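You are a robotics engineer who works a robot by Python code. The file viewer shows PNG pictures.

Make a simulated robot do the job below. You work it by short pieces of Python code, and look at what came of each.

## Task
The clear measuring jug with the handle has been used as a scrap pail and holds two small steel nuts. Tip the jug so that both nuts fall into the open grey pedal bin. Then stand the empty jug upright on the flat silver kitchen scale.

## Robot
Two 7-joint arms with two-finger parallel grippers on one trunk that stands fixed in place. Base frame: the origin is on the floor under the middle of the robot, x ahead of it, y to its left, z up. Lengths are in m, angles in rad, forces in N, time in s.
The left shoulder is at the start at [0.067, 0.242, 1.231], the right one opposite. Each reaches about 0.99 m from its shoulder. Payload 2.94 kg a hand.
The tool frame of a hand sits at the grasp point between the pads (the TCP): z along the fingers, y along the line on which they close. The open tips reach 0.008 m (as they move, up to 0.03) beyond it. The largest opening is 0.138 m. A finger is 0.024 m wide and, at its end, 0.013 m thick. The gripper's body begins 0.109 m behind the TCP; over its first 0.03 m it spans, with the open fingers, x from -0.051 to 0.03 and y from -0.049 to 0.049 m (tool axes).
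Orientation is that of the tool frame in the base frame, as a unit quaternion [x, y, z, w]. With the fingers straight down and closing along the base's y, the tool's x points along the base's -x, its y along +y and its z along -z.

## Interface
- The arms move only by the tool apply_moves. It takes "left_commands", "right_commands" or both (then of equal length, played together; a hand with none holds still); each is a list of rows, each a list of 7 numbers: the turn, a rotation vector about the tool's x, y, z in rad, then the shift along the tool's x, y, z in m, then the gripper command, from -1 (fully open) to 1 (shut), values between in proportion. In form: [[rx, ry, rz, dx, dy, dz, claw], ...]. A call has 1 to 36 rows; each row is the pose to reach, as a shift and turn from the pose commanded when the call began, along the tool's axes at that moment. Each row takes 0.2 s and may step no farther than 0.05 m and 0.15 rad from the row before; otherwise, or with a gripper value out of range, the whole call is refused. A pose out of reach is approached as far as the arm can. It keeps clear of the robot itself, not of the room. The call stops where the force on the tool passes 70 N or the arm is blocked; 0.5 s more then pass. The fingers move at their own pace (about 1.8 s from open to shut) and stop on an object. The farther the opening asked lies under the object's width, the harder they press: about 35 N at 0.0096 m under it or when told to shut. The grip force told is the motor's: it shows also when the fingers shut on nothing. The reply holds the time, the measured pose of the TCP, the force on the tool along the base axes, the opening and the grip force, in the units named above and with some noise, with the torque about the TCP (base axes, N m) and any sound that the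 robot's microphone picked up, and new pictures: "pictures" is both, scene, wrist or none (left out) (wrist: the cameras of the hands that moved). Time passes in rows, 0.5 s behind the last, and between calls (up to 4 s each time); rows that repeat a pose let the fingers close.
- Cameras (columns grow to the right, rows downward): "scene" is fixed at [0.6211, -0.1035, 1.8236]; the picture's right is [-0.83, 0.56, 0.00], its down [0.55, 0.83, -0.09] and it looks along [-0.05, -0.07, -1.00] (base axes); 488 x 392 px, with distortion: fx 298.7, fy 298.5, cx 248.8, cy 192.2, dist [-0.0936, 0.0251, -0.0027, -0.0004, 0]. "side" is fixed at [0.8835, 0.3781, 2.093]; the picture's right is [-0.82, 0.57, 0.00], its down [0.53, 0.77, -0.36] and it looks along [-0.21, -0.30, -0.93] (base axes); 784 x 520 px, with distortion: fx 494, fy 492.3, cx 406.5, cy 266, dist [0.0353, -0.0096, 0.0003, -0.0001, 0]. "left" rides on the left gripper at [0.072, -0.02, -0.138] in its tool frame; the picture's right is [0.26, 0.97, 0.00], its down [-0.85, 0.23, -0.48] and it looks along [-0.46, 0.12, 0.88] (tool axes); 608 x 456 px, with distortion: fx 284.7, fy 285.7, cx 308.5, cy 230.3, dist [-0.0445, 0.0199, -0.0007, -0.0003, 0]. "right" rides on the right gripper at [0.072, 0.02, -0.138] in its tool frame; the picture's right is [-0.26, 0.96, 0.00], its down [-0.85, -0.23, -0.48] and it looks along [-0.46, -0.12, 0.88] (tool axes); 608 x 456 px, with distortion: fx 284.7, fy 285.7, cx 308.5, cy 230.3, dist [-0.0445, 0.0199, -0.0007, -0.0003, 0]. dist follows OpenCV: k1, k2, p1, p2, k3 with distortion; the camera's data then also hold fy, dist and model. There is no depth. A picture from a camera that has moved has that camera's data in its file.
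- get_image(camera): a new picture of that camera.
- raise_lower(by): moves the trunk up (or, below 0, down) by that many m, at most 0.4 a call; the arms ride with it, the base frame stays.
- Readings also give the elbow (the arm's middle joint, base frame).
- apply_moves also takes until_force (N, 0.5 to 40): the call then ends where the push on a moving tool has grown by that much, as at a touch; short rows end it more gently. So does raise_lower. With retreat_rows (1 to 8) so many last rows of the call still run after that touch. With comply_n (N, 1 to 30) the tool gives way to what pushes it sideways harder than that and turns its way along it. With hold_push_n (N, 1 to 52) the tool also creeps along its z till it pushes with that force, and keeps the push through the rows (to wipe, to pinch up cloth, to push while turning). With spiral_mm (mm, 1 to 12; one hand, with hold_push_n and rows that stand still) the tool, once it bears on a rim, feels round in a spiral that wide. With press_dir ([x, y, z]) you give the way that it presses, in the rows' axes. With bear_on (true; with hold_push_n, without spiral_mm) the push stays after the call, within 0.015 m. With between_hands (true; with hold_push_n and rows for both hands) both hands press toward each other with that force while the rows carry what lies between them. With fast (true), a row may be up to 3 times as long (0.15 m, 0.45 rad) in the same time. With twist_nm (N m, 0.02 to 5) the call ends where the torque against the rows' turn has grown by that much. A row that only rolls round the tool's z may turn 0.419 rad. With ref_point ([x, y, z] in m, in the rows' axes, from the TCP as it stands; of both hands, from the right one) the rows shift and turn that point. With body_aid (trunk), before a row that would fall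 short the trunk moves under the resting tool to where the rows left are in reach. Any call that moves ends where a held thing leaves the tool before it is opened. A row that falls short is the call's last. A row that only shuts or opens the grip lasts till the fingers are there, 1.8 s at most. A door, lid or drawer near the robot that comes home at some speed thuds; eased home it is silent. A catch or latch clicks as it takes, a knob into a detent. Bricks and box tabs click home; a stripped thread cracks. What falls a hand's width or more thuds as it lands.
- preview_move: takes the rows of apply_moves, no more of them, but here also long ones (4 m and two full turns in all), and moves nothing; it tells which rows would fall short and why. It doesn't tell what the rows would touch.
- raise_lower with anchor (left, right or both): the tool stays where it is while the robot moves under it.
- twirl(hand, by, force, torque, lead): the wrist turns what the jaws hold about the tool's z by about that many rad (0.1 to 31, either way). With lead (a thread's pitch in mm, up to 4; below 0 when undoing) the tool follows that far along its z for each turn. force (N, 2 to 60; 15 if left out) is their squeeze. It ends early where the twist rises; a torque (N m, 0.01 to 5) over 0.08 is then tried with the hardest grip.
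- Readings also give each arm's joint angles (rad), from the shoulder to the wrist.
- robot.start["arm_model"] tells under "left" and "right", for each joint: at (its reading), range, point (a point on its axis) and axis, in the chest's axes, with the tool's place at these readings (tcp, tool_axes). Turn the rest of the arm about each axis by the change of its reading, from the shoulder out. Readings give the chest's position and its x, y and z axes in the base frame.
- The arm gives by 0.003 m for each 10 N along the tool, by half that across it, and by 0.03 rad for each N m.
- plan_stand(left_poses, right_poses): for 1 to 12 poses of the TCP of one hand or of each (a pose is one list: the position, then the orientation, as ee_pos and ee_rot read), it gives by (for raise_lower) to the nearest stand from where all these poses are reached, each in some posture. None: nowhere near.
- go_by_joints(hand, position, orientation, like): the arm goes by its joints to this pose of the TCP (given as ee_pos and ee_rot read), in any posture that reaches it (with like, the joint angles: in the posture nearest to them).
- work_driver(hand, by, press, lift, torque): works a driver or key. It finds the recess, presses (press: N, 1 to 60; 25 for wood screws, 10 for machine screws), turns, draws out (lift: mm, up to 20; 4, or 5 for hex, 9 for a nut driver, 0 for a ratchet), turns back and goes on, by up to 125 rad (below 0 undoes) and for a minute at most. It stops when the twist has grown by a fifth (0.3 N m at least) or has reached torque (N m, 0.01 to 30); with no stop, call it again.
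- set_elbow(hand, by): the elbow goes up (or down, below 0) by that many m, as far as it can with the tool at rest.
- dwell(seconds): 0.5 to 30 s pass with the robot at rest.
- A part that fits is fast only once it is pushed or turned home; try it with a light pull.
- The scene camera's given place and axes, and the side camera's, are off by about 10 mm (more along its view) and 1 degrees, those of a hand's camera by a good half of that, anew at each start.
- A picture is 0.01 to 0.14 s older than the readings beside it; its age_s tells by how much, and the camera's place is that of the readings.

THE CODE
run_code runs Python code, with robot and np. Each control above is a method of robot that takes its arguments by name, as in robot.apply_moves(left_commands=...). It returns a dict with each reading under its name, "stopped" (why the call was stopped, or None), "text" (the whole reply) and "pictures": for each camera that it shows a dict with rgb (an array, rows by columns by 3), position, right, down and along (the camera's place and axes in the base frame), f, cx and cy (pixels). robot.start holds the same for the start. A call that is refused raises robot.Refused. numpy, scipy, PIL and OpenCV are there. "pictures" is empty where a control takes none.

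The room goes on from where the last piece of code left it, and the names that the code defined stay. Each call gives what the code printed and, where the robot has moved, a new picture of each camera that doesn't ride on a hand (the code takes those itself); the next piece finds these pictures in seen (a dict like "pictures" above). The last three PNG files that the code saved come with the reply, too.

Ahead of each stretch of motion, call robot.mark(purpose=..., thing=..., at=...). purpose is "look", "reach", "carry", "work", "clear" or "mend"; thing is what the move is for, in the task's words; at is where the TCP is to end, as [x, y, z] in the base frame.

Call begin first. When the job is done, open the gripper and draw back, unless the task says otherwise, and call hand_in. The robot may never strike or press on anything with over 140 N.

Request:
begin()

```text
The code runs in /workdir/runs/start0.
time_s: 0.0
left_ee_pos: [0.6703, 0.2596, 1.2085]
left_ee_rot: [0.0, 1.0, 0.0, -0.001]
left_force: [0.5, -0.3, 0.2]
left_moment: [0.0, 0.01, -0.01]
left_finger_gap: 0.138
left_grasp_force: 0.0
left_joint angles: [1.663, 0.934, -0.93, 1.337, 1.679, -2.011, 0.815]
left_elbow: [0.3897, 0.4201, 1.3168]
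right_ee_pos: [0.4186, -0.2916, 1.1803]
right_ee_rot: [0.0, 1.0, 0.0, 0.0]
right_force: [-0.4, 0.2, -0.4]
right_moment: [0.01, -0.03, 0.02]
right_finger_gap: 0.1381
right_grasp_force: 0.1
right_joint angles: [1.306, 1.386, -0.62, 1.916, -1.262, 2.011, -2.217]
right_elbow: [0.2628, -0.5615, 1.283]
trunk travel left (down, up): [-0.382, 0.352]
chest position: [0.0244, -0.0003, 1.2117]
chest axes: [[0.9978, 0.0, -0.0662], [0.0, 1.0, 0.0001], [0.0662, -0.0001, 0.9978]]
at 0 s; pictures: scene, side
```

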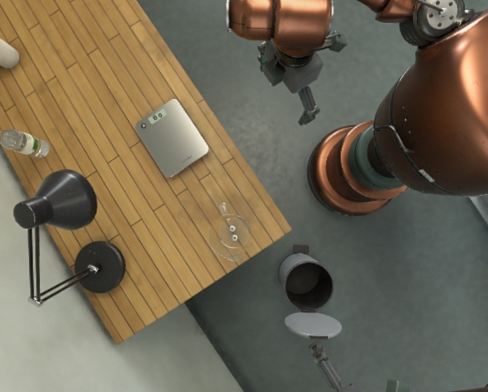

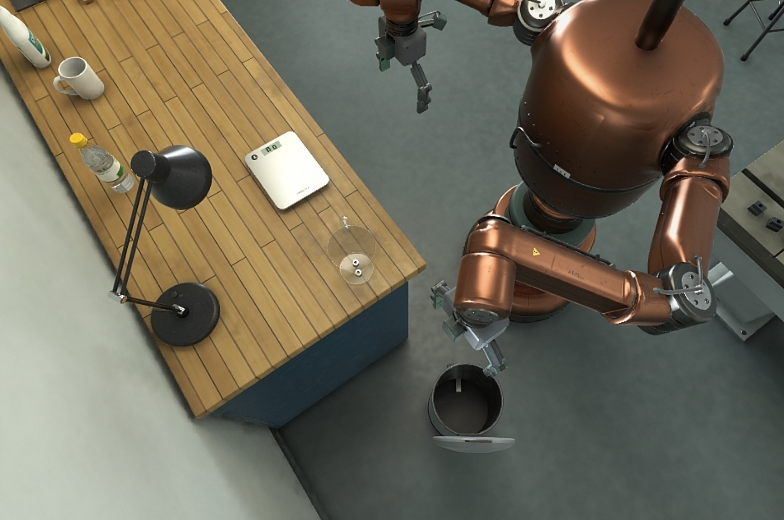

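```python
import cv2, json
from PIL import Image
print(robot.start.keys())
print(robot.start['arm_model'])
P={}
for c in ['scene','side','left','right']:
    r=robot.get_image(camera=c)
    p=r['pictures'][c]; P[c]=p
    print(c,{k:v for k,v in p.items() if k!='rgb'})
    Image.fromarray(p['rgb']).save(f'{c}0.png')
def crop(p,box,s,name):
    im=Image.fromarray(p['rgb']).crop(box); im=im.resize((im.width*s,im.height*s),Image.BICUBIC); im.save(name)
crop(P['side'],(300,190,400,300),9,'a.png')
crop(P['scene'],(195,185,275,275),11,'b.png')
```

```text
dict_keys(['stopped', 'text', 'time_s', 'left_ee_pos', 'left_ee_rot', 'left_force', 'left_moment', 'left_finger_gap', 'left_grasp_force', 'left_joint angles', 'left_elbow', 'right_ee_pos', 'right_ee_rot', 'right_force', 'right_moment', 'right_finger_gap', 'right_grasp_force', 'right_joint angles', 'right_elbow', 'trunk travel left (down, up)', 'chest position', 'chest axes', 'pictures', 'arm_model'])
{'left': {'at': [1.664, 0.93393, -0.93044, 1.33727, 1.67883, -2.0101, 0.81455], 'range': [[-1.15192, 2.96706], [-0.40143, 2.56563], [-2.56563, 2.56563], [0.03491, 2.51327], [-2.86234, 2.86234], [-2.00713, 2.00713], [-3.00197, 3.00197]], 'point': [[0.0196, 0.175, 0.0001], [0.0413, 0.2419, 0.0229], [0.1314, 0.303, 0.0507], [0.3548, 0.42, 0.1287], [0.4419, 0.3698, 0.1847], [0.6285, 0.26, 0.2973], [0.6321, 0.26, 0.2424]], 'axis': [[0.0001, -0.9554, -0.2954], [-0.0935, -0.2942, 0.9512], [-0.8021, -0.5437, -0.247], [0.4273, -0.2337, -0.8734], [-0.5914, 0.6584, -0.4656], [-0.7259, -0.6861, -0.048], [-0.0662, 0.0002, 0.9978]], 'slides': [False, False, False, False, False, False, False], 'tcp': [0.6455, 0.26, 0.0408], 'tool_axes': [[-0.9978, 0.0001, -0.0662], [0.0001, 1.0, -0.0002], [0.0662, -0.0002, -0.9978]]}, 'right': {'at': [1.30516,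 1.38562, -0.61994, 1.91672, -1.26222, 2.00992, -2.2157], 'range': [[-1.15192, 2.96706], [-0.40143, 2.56563], [-2.56563, 2.56563], [0.03491, 2.51327], [-2.86234, 2.86234], [-2.00713, 2.00713], [-3.00197, 3.00197]], 'point': [[0.0196, -0.1748, 0.0001], [0.0406, -0.244, 0.0155], [0.0912, -0.343, 0.0318], [0.2316, -0.5597, 0.0869], [0.3096, -0.5011, 0.1479], [0.3784, -0.2918, 0.2526], [0.382, -0.2918, 0.1977]], 'axis': [[-0.0001, -0.9553, 0.2956], [-0.2623, -0.2852, -0.9219], [0.4499, -0.8813, 0.1447], [-0.5424, -0.141, 0.8282], [0.5149, 0.7232, 0.4603], [-0.7972, 0.6013, -0.053], [0.0663, 0.0, -0.9978]], 'slides': [False, False, False, False, False, False, False], 'tcp': [0.3954, -0.2918, -0.0038], 'tool_axes': [[-0.9978, 0.0002, -0.0663], [0.0002, 1.0, 0.0], [0.0663, 0.0, -0.9978]]}}
scene {'position': array([ 0.6211, -0.1035,  1.8236]), 'right': array([-0.8315,  0.5555,  0.    ]), 'down': array([ 0.5534,  0.8283, -0.0872]), 'along': array([-0.0484, -0.0725, -0.9962]), 'f': 298.7, 'cx': 248.8, 'cy': 192.2, 'fy': 298.5, 'dist': array([-0.0936,  0.0251, -0.0027, -0.0004,  0.    ]), 'model': 'radial', 'age_s': 0.112}
side {'position': array([0.8835, 0.3781, 2.093 ]), 'right': array([-0.8227,  0.5685,  0.    ]), 'down': array([ 0.5293,  0.766 , -0.3648]), 'along': array([-0.2074, -0.3001, -0.9311]), 'f': 494.0, 'cx': 406.5, 'cy': 266.0, 'fy': 492.3, 'dist': array([ 0.0353, -0.0096,  0.0003, -0.0001,  0.    ]), 'model': 'radial', 'age_s': 0.106}
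left {'position': array([0.6   , 0.2407, 1.3472]), 'right': array([-0.262 ,  0.9651, -0.0012]), 'down': array([0.8485, 0.231 , 0.4762]), 'along': array([ 0.4599,  0.1237, -0.8794]), 'f': 284.7, 'cx': 308.5, 'cy': 230.3, 'fy': 285.7, 'dist': array([-0.0445,  0.0199, -0.0007, -0.0003,  0.    ]), 'model': 'radial', 'age_s': 0.037}
right {'position': array([ 0.3465, -0.2722,  1.3189]), 'right': array([2.622e-01, 9.650e-01, 3.000e-04]), 'down': array([ 0.8484, -0.2307,  0.4765]), 'along': array([ 0.4599, -0.1247, -0.8792]), 'f': 284.7, 'cx': 308.5, 'cy': 230.3, 'fy': 285.7, 'dist': array([-0.0445,  0.0199, -0.0007, -0.0003,  0.    ]), 'model': 'radial', 'age_s': 0.038}
at 0 s; pictures: right0.png, a.png, b.png
```

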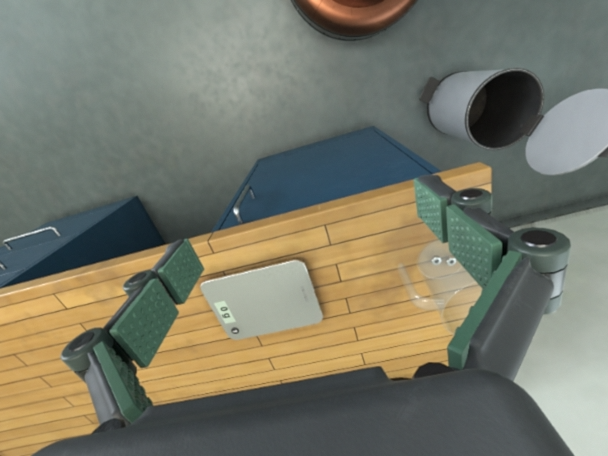

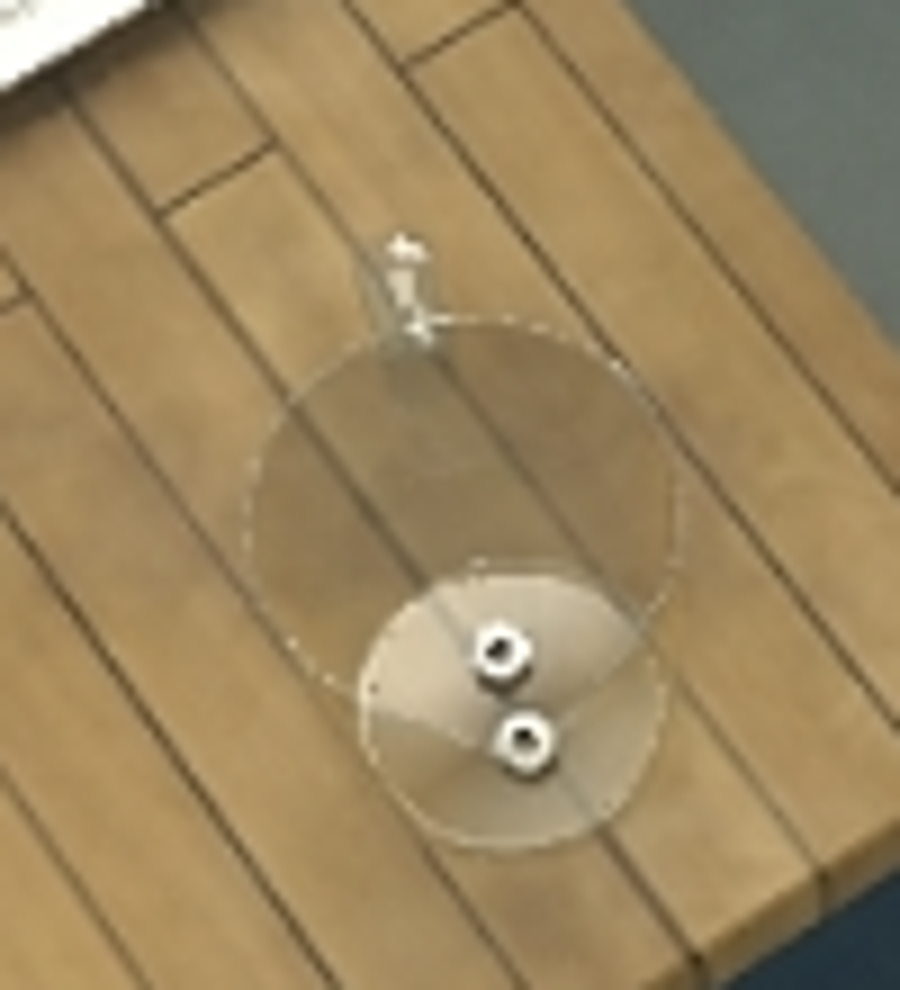

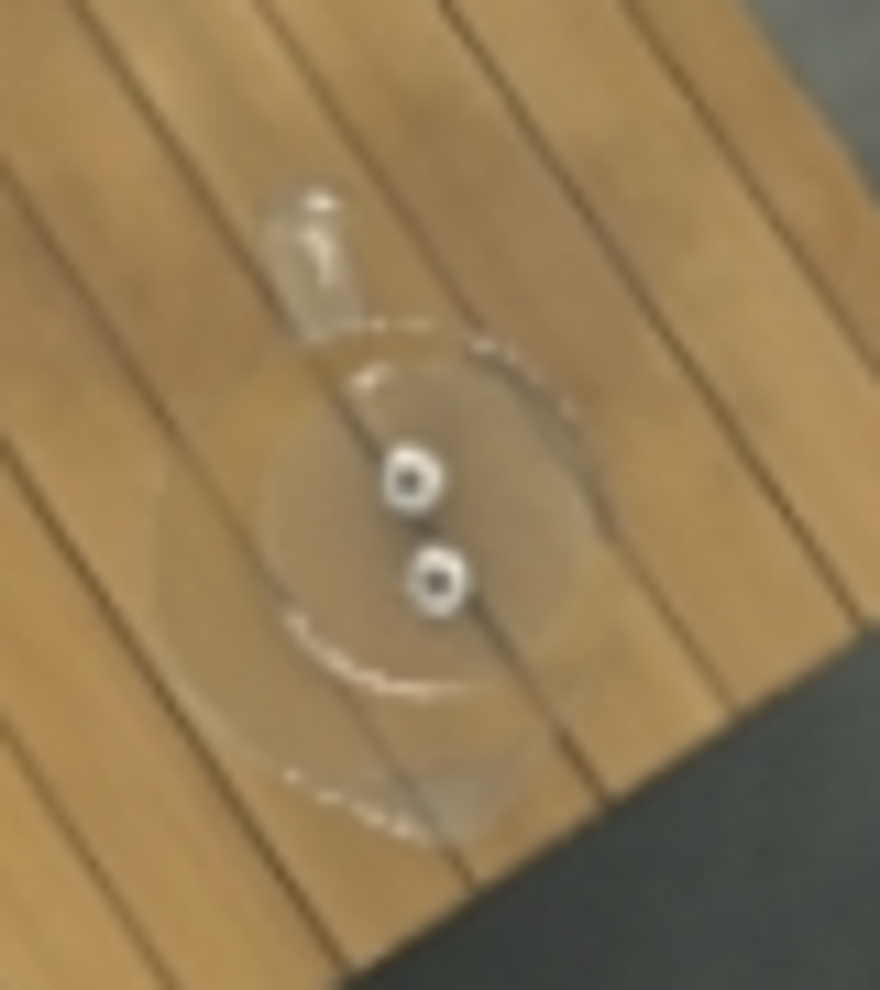

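View /workdir/runs/start0/left0.png

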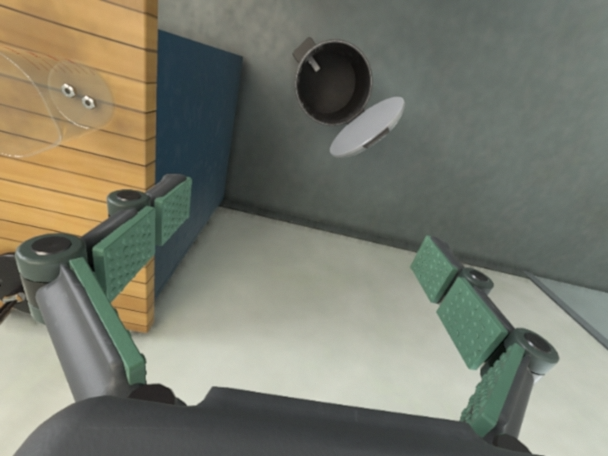

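```python
crop(P['right'],(380,220,500,350),8,'a.png')
crop(P['right'],(400,40,608,200),5,'b.png')
crop(P['right'],(180,240,340,360),6,'c.png')
```

```text
at 0 s; pictures: a.png, b.png, c.png
```

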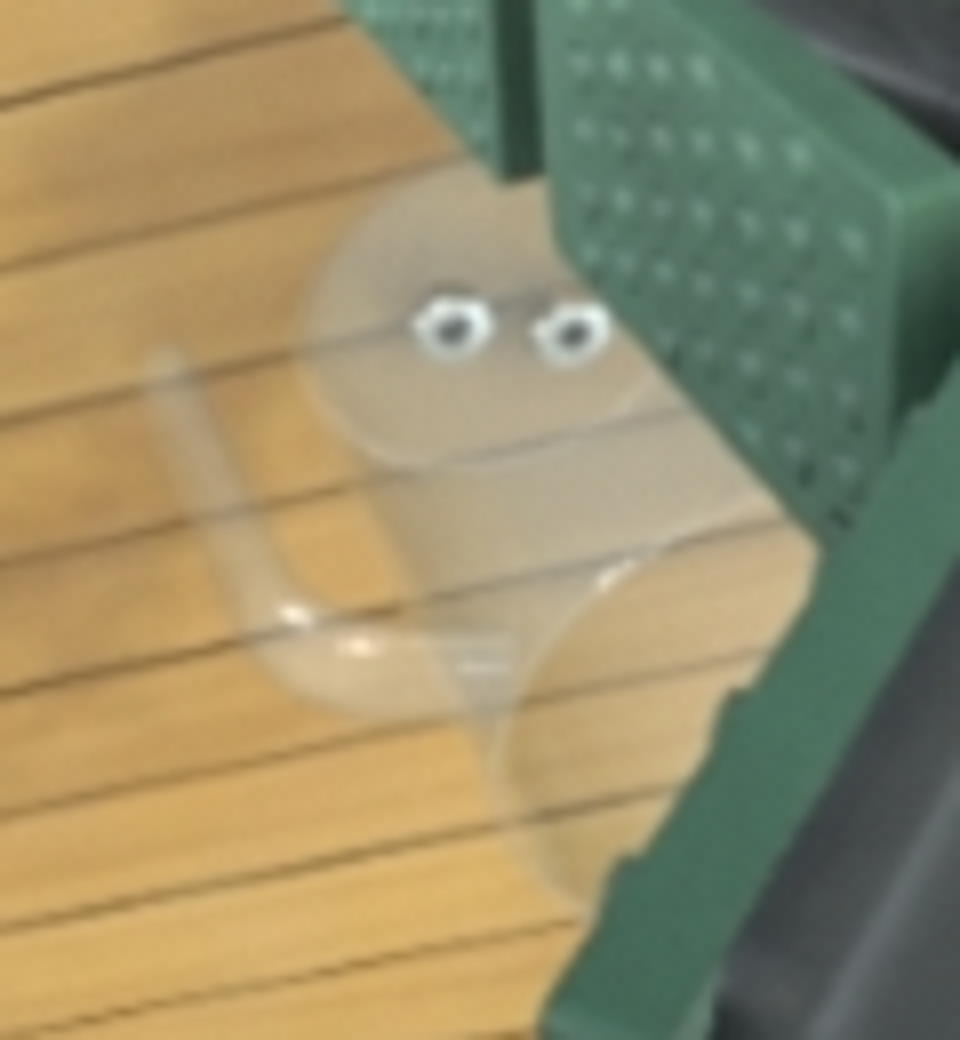

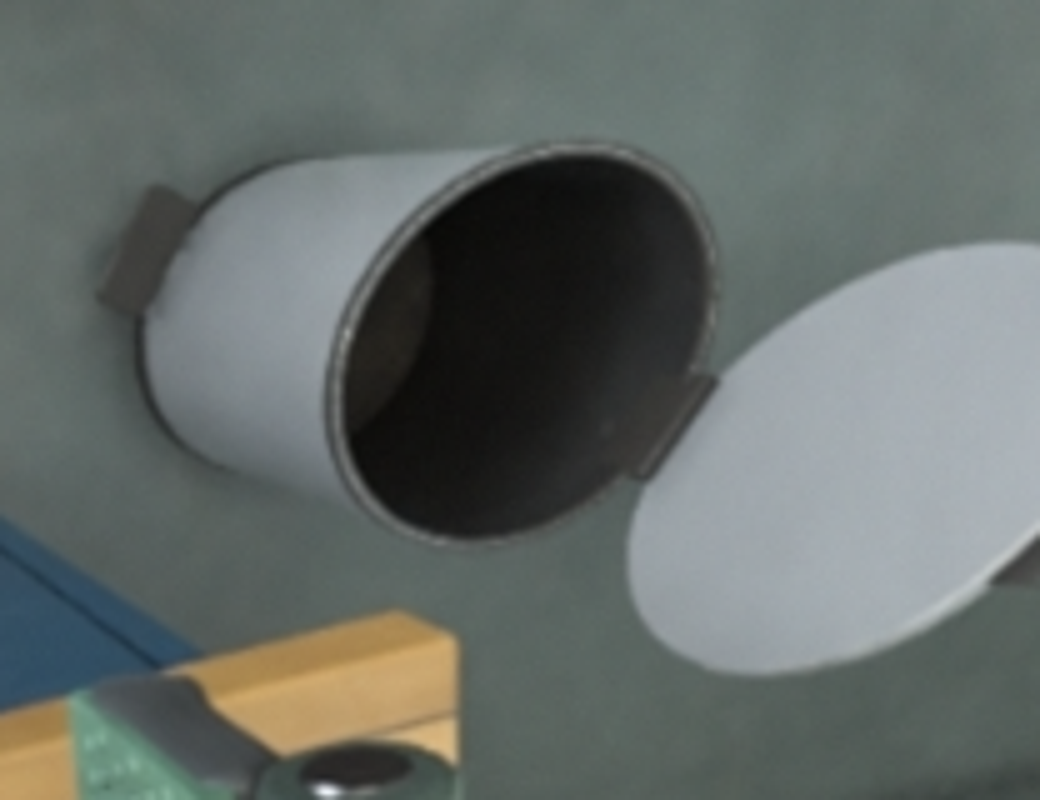

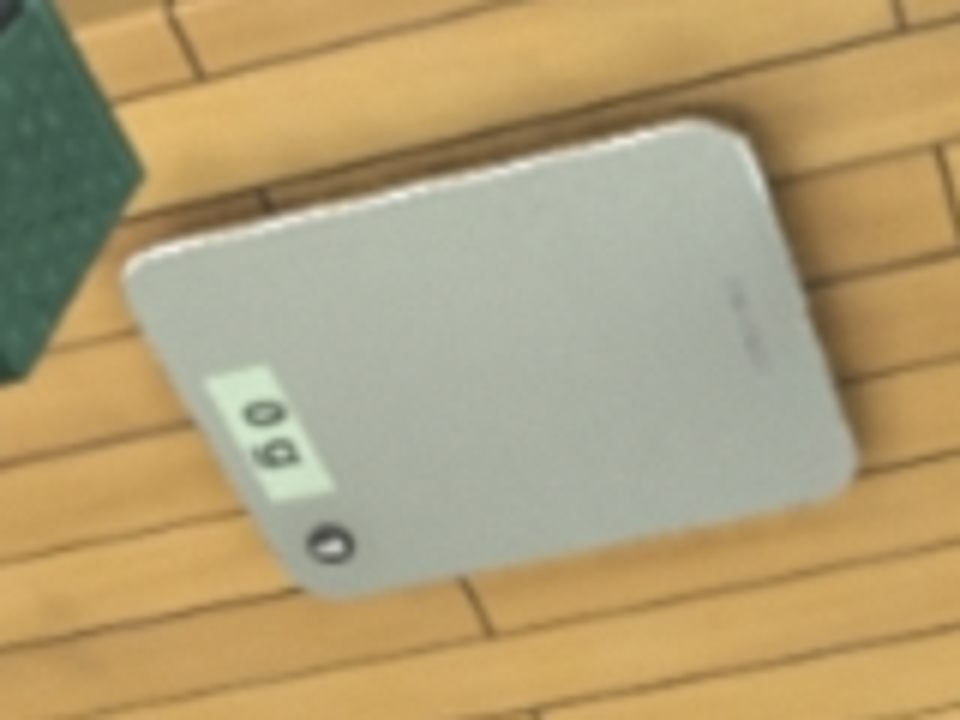

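```python
from scipy.spatial.transform import Rotation as Rot
from scipy.optimize import least_squares
def Kof(p): return np.array([[p['f'],0,p['cx']],[0,p.get('fy',p['f']),p['cy']],[0,0,1]])
def Rof(p):
    R=np.array([p['right'],p['down'],p['along']]).T
    u,s,vt=np.linalg.svd(R); return u@vt
def ray(p,uv):
    n=cv2.undistortPoints(np.array([[uv]],float),Kof(p),np.array(p['dist'],float))[0,0]
    d=Rof(p)@np.array([n[0],n[1],1]); return np.array(p['position']),d/np.linalg.norm(d)
def proj(p,X):
    X=np.atleast_2d(np.array(X,float)); Xc=(X-p['position'])@Rof(p)
    uv,_=cv2.projectPoints(Xc,np.zeros(3),np.zeros(3),Kof(p),np.array(p['dist'],float)); return uv[:,0]
def onz(p,uv,z):
    o,d=ray(p,uv); return o+d*(z-o[2])/d[2]
def tri(obs):
    A=np.zeros((3,3));b=np.zeros(3)
    for p,uv in obs:
        o,d=ray(p,uv);M=np.eye(3)-np.outer(d,d);A+=M;b+=M@o
    X=np.linalg.solve(A,b)
    return X,[np.round(proj(p,X)[0]-uv,1) for p,uv in obs]
def cp(box,s,u,v): return (box[0]+(u+.5)/s-.5,box[1]+(v+.5)/s-.5)
feat={
'nut1':{'side':cp((300,190),9,500,651),'scene':cp((195,185),11,410,480),'right':cp((380,220),8,453,328),'left':(68.5,91)},
'nut2':{'side':cp((300,190),9,524,741),'scene':cp((195,185),11,437,581),'right':cp((380,220),8,572,334),'left':(88.3,102.5)},
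'corner':{'side':(426,266),'scene':(291.5,229.5),'right':cp((400,40),5,457,638)},
'corner2':{'side':(196,416),'scene':(115,343),'left':(146,331)},
'button':{'side':(254,157),'scene':(143.5,125.5),'right':cp((180,240),6,331,544)},
}
for k,f in feat.items(): print(k,tri([(P[c],uv) for c,uv in f.items()]))
for k in ['nut1','nut2']: print(k,tri([(P[c],feat[k][c]) for c in ['left','right']]))
crop(P['left'],(0,30,130,170),8,'a.png')
crop(P['left'],(280,25,420,165),7,'b.png')
crop(P['side'],(235,120,345,220),9,'c.png')
```

```text
nut1 (array([ 0.70571847, -0.11032902,  0.8670689 ]), [array([ 2.4, -3.7]), array([-6.3,  3.1]), array([ 2.5, -3.1]), array([ 1.9, -4.5])])
nut2 (array([ 0.71528303, -0.08198531,  0.86699306]), [array([ 2.4, -3.7]), array([-6.3,  3. ]), array([ 2.6, -3.2]), array([ 2.1, -4.2])])
corner (array([0.54822949, 0.00144408, 0.84285047]), [array([ 3.1, -3.6]), array([-6.3,  3. ]), array([ 3.2, -6.9])])
corner2 (array([ 1.23357437e+00, -1.38271995e-04,  8.46081446e-01]), [array([ 1.9, -5.2]), array([-3.9,  3.9]), array([ 3.7, -3.4])])
button (array([ 0.76377081, -0.5487714 ,  0.8772497 ]), [array([ 4.3, -4.7]), array([-5.9,  3.6]), array([ 1.3, -4.3])])
nut1 (array([ 0.7132835 , -0.11487911,  0.86556983]), [array([ 0.1, -0.1]), array([-0. ,  0.1])])
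nut2 (array([ 0.72269398, -0.08655402,  0.86565099]), [array([ 0., -0.]), array([-0.,  0.])])
at 0 s; pictures: a.png, b.png, c.png
```

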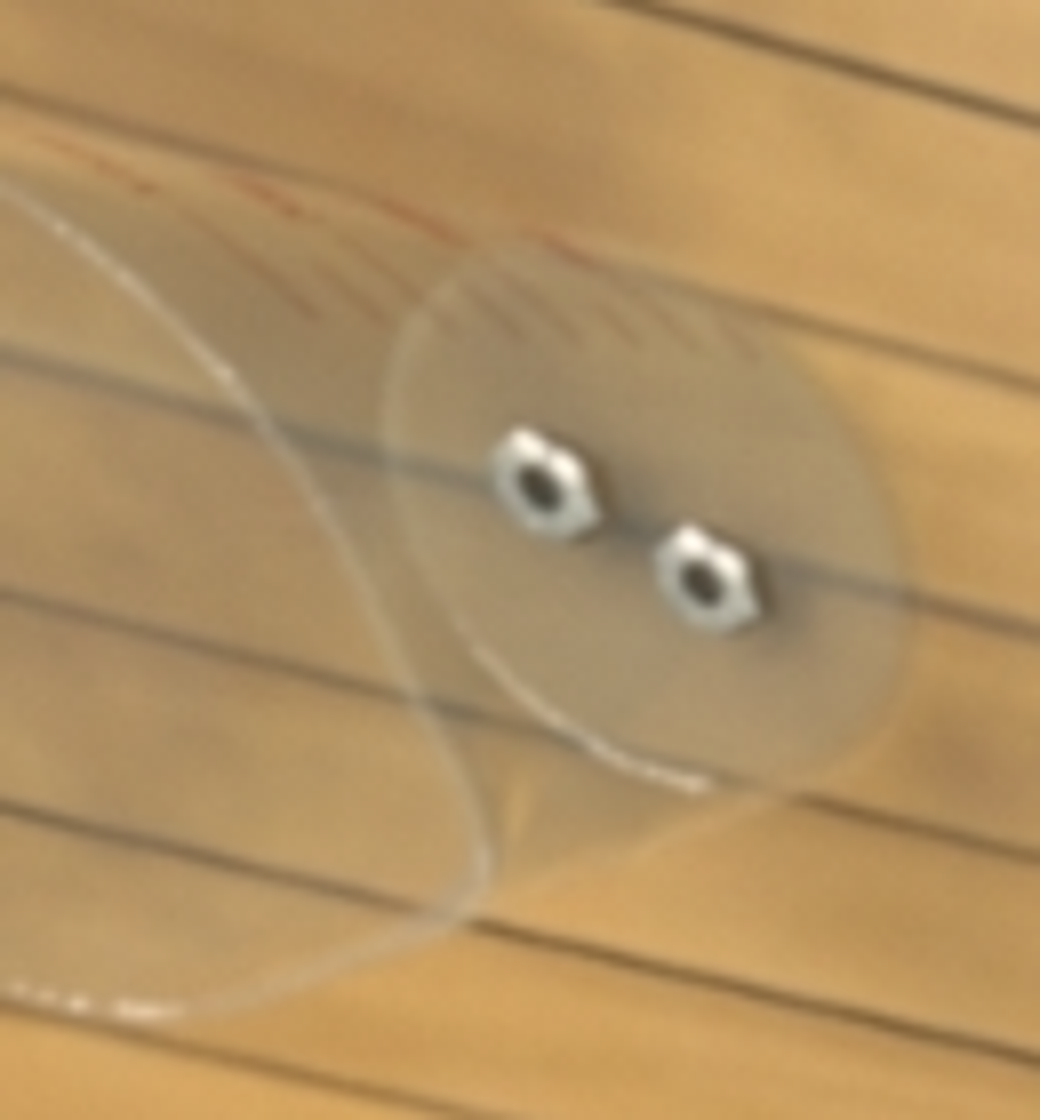

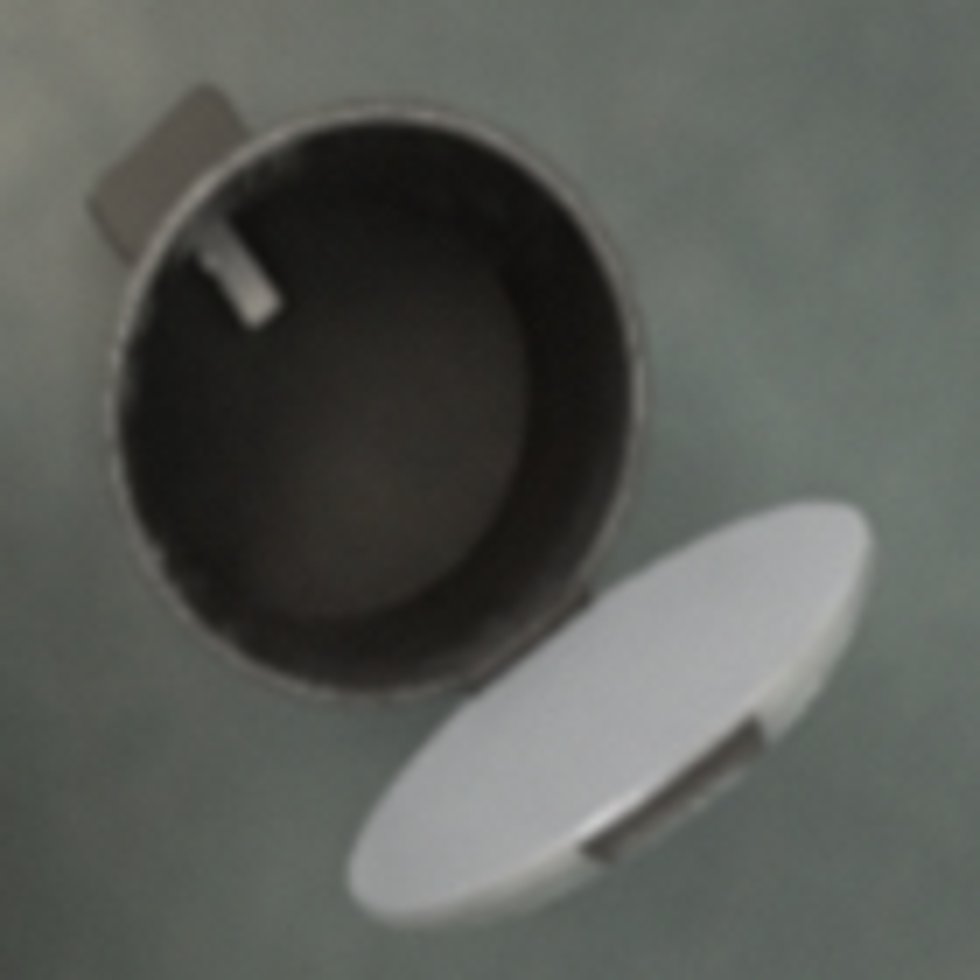

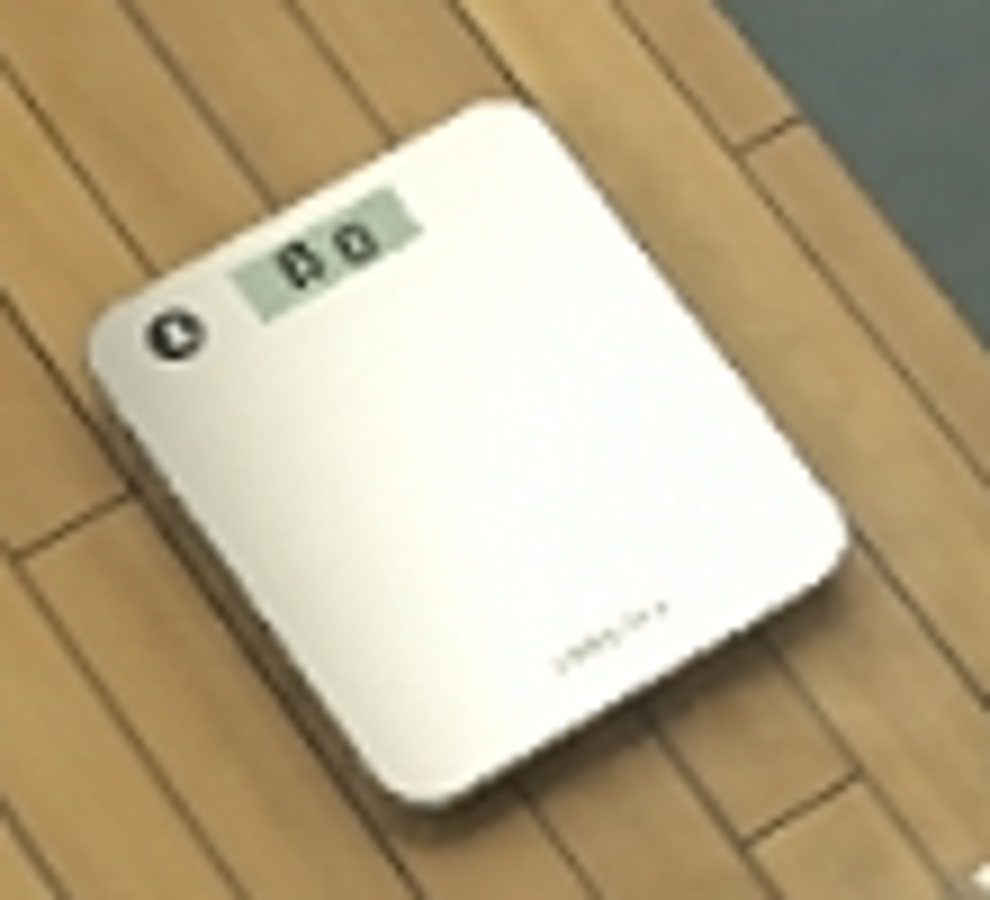

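```python
crop(P['side'],(395,245,535,465),5,'a.png')
crop(P['scene'],(265,215,355,350),8,'b.png')
crop(P['scene'],(125,90,220,185),10,'c.png')
```

```text
at 0 s; pictures: a.png, b.png, c.png
```

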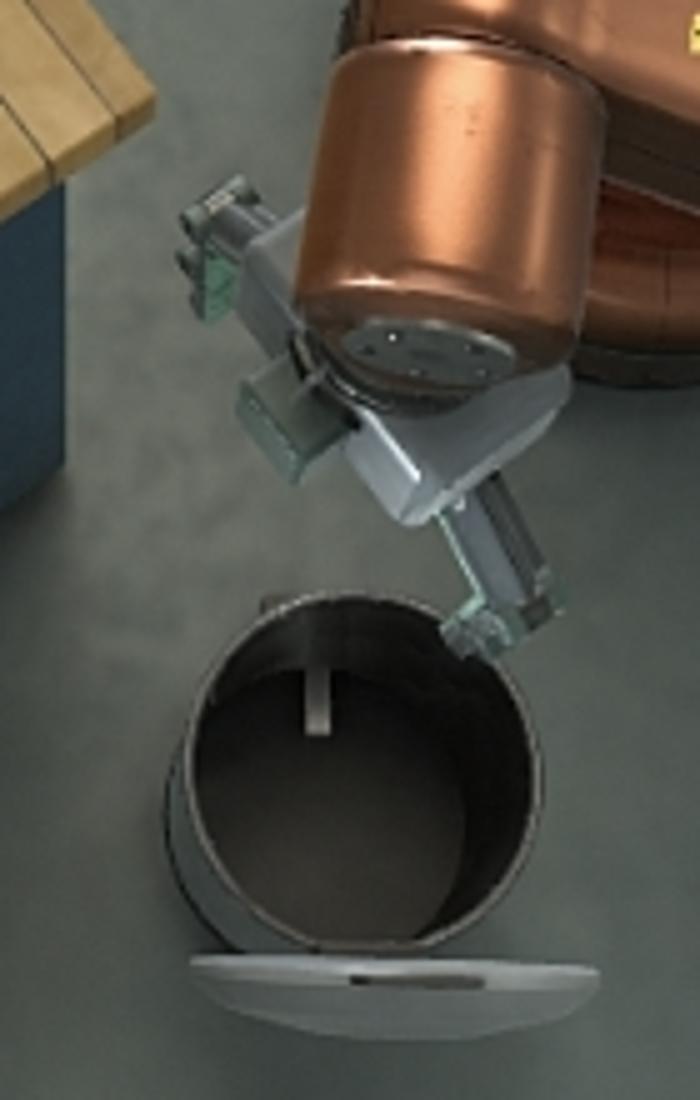

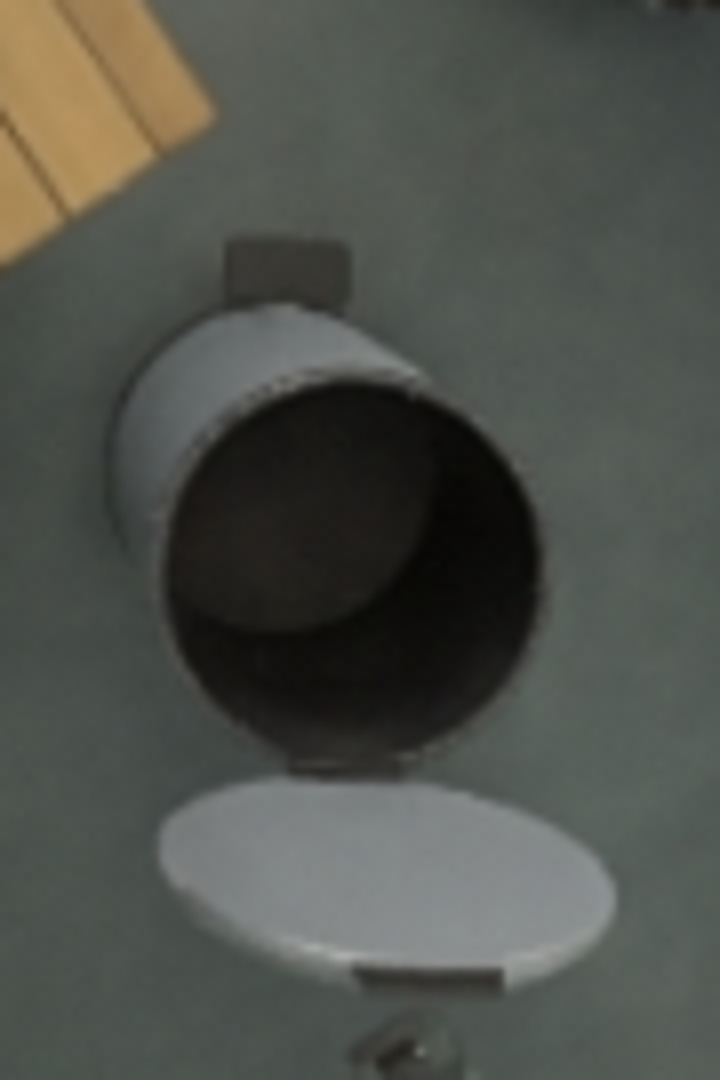

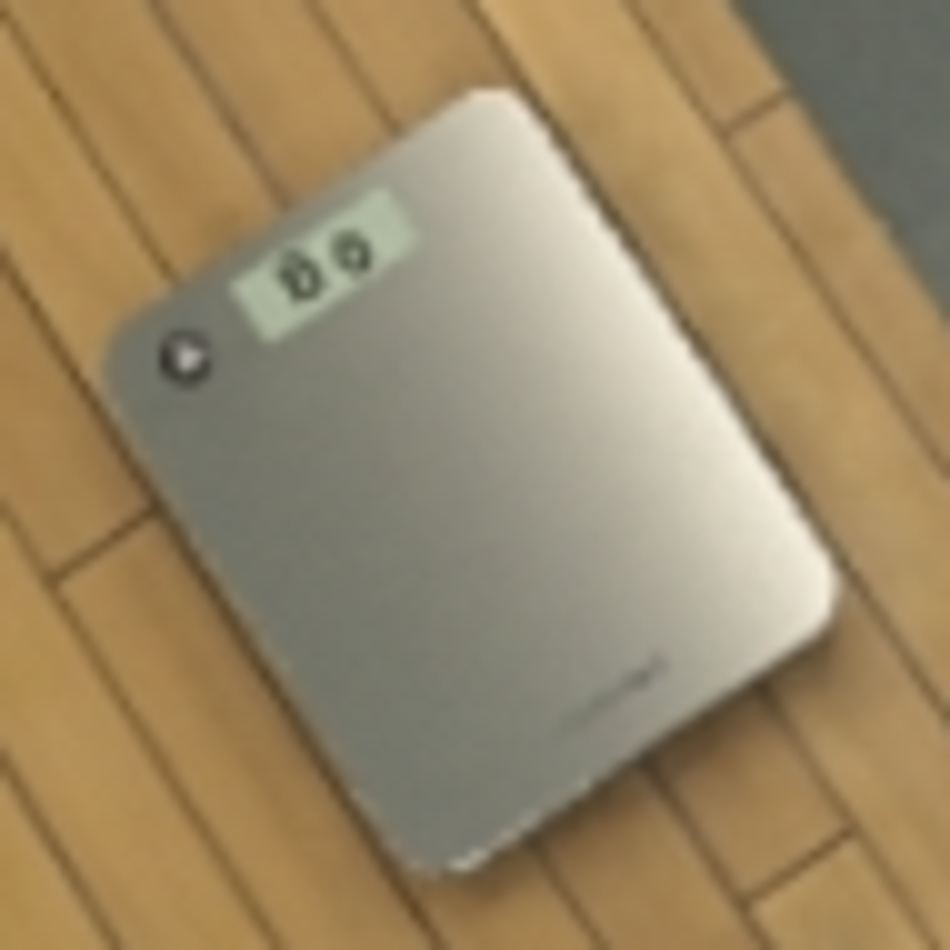

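```python
SA=lambda u,v:cp((395,245),5,u,v); SC=lambda u,v:cp((235,120),9,u,v); SJ=lambda u,v:cp((300,190),9,u,v)
CB=lambda u,v:cp((265,215),8,u,v); CC=lambda u,v:cp((125,90),10,u,v); CJ=lambda u,v:cp((195,185),11,u,v)
RJ=lambda u,v:cp((380,220),8,u,v); RB=lambda u,v:cp((400,40),5,u,v); RC=lambda u,v:cp((180,240),6,u,v)
LJ=lambda u,v:cp((0,30),8,u,v); LB=lambda u,v:cp((280,25),7,u,v)
feat={
'nut1':{'side':SJ(499,650),'scene':CJ(409,480),'right':RJ(453,329),'left':LJ(540,487)},
'nut2':{'side':SJ(523,739),'scene':CJ(436,581),'right':RJ(573,334),'left':LJ(702,582)},
'corner':{'side':SA(157,92),'scene':CB(218,117),'right':RB(457,638)},
'button':{'side':SC(176,335),'scene':CC(185,358),'right':RC(331,544)},
'd1':{'side':SC(392,184),'scene':CC(387,185),'right':RC(203,378)},
'd2':{'side':SC(424,232),'scene':CC(421,240),'right':RC(266,364)},
'd3':{'side':SC(264,324),'scene':CC(267,346),'right':RC(335,490)},
'p1':{'side':SC(12,560),'scene':CC(54,582),'right':RC(493,636)},
'p2':{'side':SC(742,154),'scene':CC(729,133),'right':RC(203,77)},
'p3':{'side':SC(860,773),'scene':CC(853,828),'right':RC(940,146)},
'lidA':{'side':SA(350,976),'scene':CB(353,968),'left':LB(578,845)},
'lidB':{'side':SA(485,978),'scene':CB(503,970),'left':LB(757,716)},
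'lever':{'side':SA(318,735),'left':LB(269,318)},
'pedA':{'scene':CB(225,238),'left':LB(85,197),'right':RB(97,295)},
'pedB':{'scene':CB(350,241),'left':LB(208,79),'right':RB(157,181)},
'hingeA':{'scene':CB(290,778),'left':LB(475,692),'right':RB(645,478)},
'hingeB':{'scene':CB(402,779),'left':LB(593,600),'right':RB(718,380)},
'cab':{'side':SA(65,462),'left':(242,57),'right':(374,126)},
}
cams=['scene','side','left','right']
def adj(p,d):
    q=dict(p); R=Rot.from_rotvec(d[:3]).as_matrix()@Rof(p)
    q['right'],q['down'],q['along']=R.T; q['position']=p['position']+d[3:]; return q
names=list(feat)
X0=np.array([tri([(P[c],uv) for c,uv in feat[k].items()])[0] for k in names])
def res(x):
    r=[];Q={}
    for i,c in enumerate(cams):
        d=x[6*i:6*i+6];Q[c]=adj(P[c],d); s=1 if i<2 else .55
        r+=list(d[:3]/(0.012*s))+list(d[3:]/(0.008*s))
    X=x[24:].reshape(-1,3)
    for k,Xk in zip(names,X):
        for c,uv in feat[k].items(): r+=list((proj(Q[c],Xk)[0]-uv)/(0.3 if k[:3] not in('lid','ped','hin','cab') else 0.7))
    zs=[X[names.index(k)][2] for k in ['corner','p1','p2','p3']]
    r+=list((np.array(zs)-np.mean(zs))/0.0005)
    r.append(X[names.index('cab')][2]/0.1)
    return np.array(r)
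s=least_squares(res,np.r_[np.zeros(24),X0.ravel()])
np.set_printoptions(precision=4,suppress=True,linewidth=150)
print(s.cost,s.x[:24].reshape(4,6))
Q={c:adj(P[c],s.x[6*i:6*i+6]) for i,c in enumerate(cams)}
for k,Xk in zip(names,s.x[24:].reshape(-1,3)): print(k,Xk,[np.round(proj(Q[c],Xk)[0]-uv,1) for c,uv in feat[k].items()])
```

```text
11.705422750505887 [[-0.0039 -0.0218  0.0077  0.0077 -0.0018 -0.0055]
 [-0.0069  0.0002 -0.0039 -0.0024  0.0024 -0.0011]
 [ 0.0045  0.0003 -0.     -0.0009  0.0013  0.0002]
 [ 0.0108  0.0053 -0.0036 -0.0007 -0.0015  0.0018]]
nut1 [ 0.7118 -0.1123  0.8659] [array([-0.1, -0. ]), array([ 0.1, -0.1]), array([-0. ,  0.1]), array([0., 0.])]
nut2 [ 0.7215 -0.0836  0.8659] [array([0. , 0.1]), array([ 0.1, -0. ]), array([-0.,  0.]), array([-0., -0.])]
corner [ 0.5541 -0.0043  0.8531] [array([ 0.1, -0.1]), array([-0.2, -0.1]), array([0.1, 0. ])]
button [ 0.774  -0.5565  0.871 ] [array([-0.1,  0.1]), array([ 0.1, -0.2]), array([0.1, 0. ])]
d1 [ 0.6875 -0.5683  0.8708] [array([ 0., -0.]), array([-0.,  0.]), array([ 0., -0.])]
d2 [ 0.6881 -0.5455  0.8702] [array([0.2, 0.1]), array([-0. ,  0.1]), array([-0.2,  0.1])]
d3 [ 0.7488 -0.5442  0.8712] [array([-0.2,  0. ]), array([ 0.1, -0.2]), array([ 0.1, -0. ])]
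p1 [ 0.8556 -0.5249  0.8532] [array([ 0.1, -0.2]), array([-0.3, -0.1]), array([ 0.2, -0.1])]
p2 [ 0.583  -0.5261  0.8533] [array([-0. , -0.1]), array([-0.1,  0.2]), array([-0. , -0.1])]
p3 [ 0.6742 -0.303   0.8533] [array([0.1, 0.1]), array([0.2, 0.3]), array([-0.3,  0.1])]
lidA [0.7145 0.4209 0.5956] [array([ 0. , -0.1]), array([-0.1, -0.2]), array([0.2, 0.2])]
lidB [0.653  0.4655 0.5987] [array([-0. ,  0.1]), array([-0. ,  0.4]), array([-0.2, -0.3])]
lever [0.5645 0.2763 0.0542] [array([-0., -0.]), array([ 0., -0.])]
pedA [0.5342 0.16   0.046 ] [array([0.4, 0.1]), array([-0.1,  0.1]), array([-0.1,  0. ])]
pedB [0.4619 0.2122 0.0532] [array([0.1, 0.4]), array([-0. , -0.2]), array([-0.2,  0.1])]
hingeA [0.698  0.4068 0.3515] [array([ 0.1, -0.5]), array([0.1, 0.3]), array([0., 0.])]
hingeB [0.6438 0.4452 0.3558] [array([-0.1, -0. ]), array([-0.,  0.]), array([ 0. , -0.1])]
cab [ 0.5984 -0.0322  0.0142] [array([-0.2, -0.1]), array([ 0.1, -0. ]), array([ 0.1, -0.1])]
at 0 s; pictures: none, as the robot has not moved
```

```python
def fitc(obs,x0):
    def r(x): return [np.linalg.norm(onz(Q[c],uv,x[2])[:2]-x[:2])-x[3] for c,uv in obs]
    s=least_squares(r,x0); return s.x,np.round(s.fun*1000,1)
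binobs=[('left',LB(*u)) for u in [(380,106),(113,400),(640,400),(370,697),(560,180),(185,612)]]+[('right',RB(*u)) for u in [(590,146),(333,400),(715,290),(470,544),(410,225)]]+[('side',SA(*u)) for u in [(350,596),(189,770),(538,780),(260,918)]]+[('scene',CB(*u)) for u in [(350,374),(161,570),(546,570)]]
print('bin',fitc(binobs,[.6,.33,.35,.12]))
baseobs=[('side',SJ(*u)) for u in [(360,710),(515,850),(667,700),(510,574)]]+[('right',RJ(*u)) for u in [(302,340),(470,472),(370,205)]]+[('left',LJ(*u)) for u in [(385,420),(912,620),(700,786),(480,655),(830,410)]]+[('scene',CJ(*u)) for u in [(262,520),(430,692),(595,530),(430,362)]]
print('base',fitc(baseobs,[.71,-.1,.86,.045]))
rimobs=[('side',SJ(*u)) for u in [(246,530),(470,318),(683,510),(620,368),(292,645),(290,405)]]+[('right',RJ(*u)) for u in [(497,770),(615,575),(540,655),(700,530)]]+[('left',LJ(*u)) for u in [(60,228),(230,378),(140,1012),(20,993)]]+[('scene',CJ(*u)) for u in [(145,570),(400,324),(570,410),(292,773),(200,410)]]
print('rim',fitc(rimobs,[.71,-.1,1.0,.06]))
print('spout',tri([(Q['left'],LJ(480,895)),(Q['scene'],CJ(455,845))]))
print('handle end',tri([(Q['right'],RJ(160,355)),(Q['scene'],CJ(325,185))]))
def enh(p,box,s,name):
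    a=p['rgb'][box[1]:box[3],box[0]:box[2]].astype(float)
    g=a[...,2]/(a[...,0]+1); lo,hi=np.percentile(g,[2,70]); g=np.clip((g-lo)/(0.3),0,1)
    Image.fromarray((g*255).astype(np.uint8)).resize((g.shape[1]*s,g.shape[0]*s),Image.BICUBIC).save(name)
AV={}
for c in cams:
    AV[c]=dict(Q[c]); AV[c]['rgb']=np.mean([robot.get_image(camera=c)['pictures'][c]['rgb'] for i in range(6)],0).astype(np.uint8)
enh(AV['side'],(300,190,400,300),9,'a.png');enh(AV['scene'],(195,185,275,275),11,'b.png');enh(AV['right'],(380,220,500,350),8,'c.png')
```

```text
bin (array([0.5983, 0.3274, 0.3406, 0.12  ]), array([ 0.7,  0. , -1. ,  0. ,  0.5, -0.1, -1. ,  1.2,  1.3,  1.3,  0.7, -0.4, -0.9, -0.1,  1.1,  0. , -2.5, -1. ]))
base (array([ 0.7171, -0.0981,  0.8567,  0.0478]), array([-2.4, -2. , -1.6, -4.5,  0.4,  1.5,  1.5,  1.3,  1.4,  0.4,  1.6, -0.1, -0.1, -0.3,  1.9,  0.9]))
rim (array([ 0.7164, -0.0979,  0.9993,  0.059 ]), array([-0.9, -0.7,  0.2,  0.5, -0.6, -1.2,  0.1,  0.8,  0.3, -1. , -0.4,  0.5,  1. ,  1.1,  1.1, -0.1,  0.2, -1.5,  0.6]))
spout (array([ 0.7409, -0.0295,  1.0005]), [array([-0.2, -0.6]), array([-0.2,  0.2])])
handle end (array([ 0.683 , -0.1912,  0.8895]), [array([-1.9,  1.3]), array([1.1, 0.8])])
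at 0 s; pictures: a.png, b.png, c.png
```

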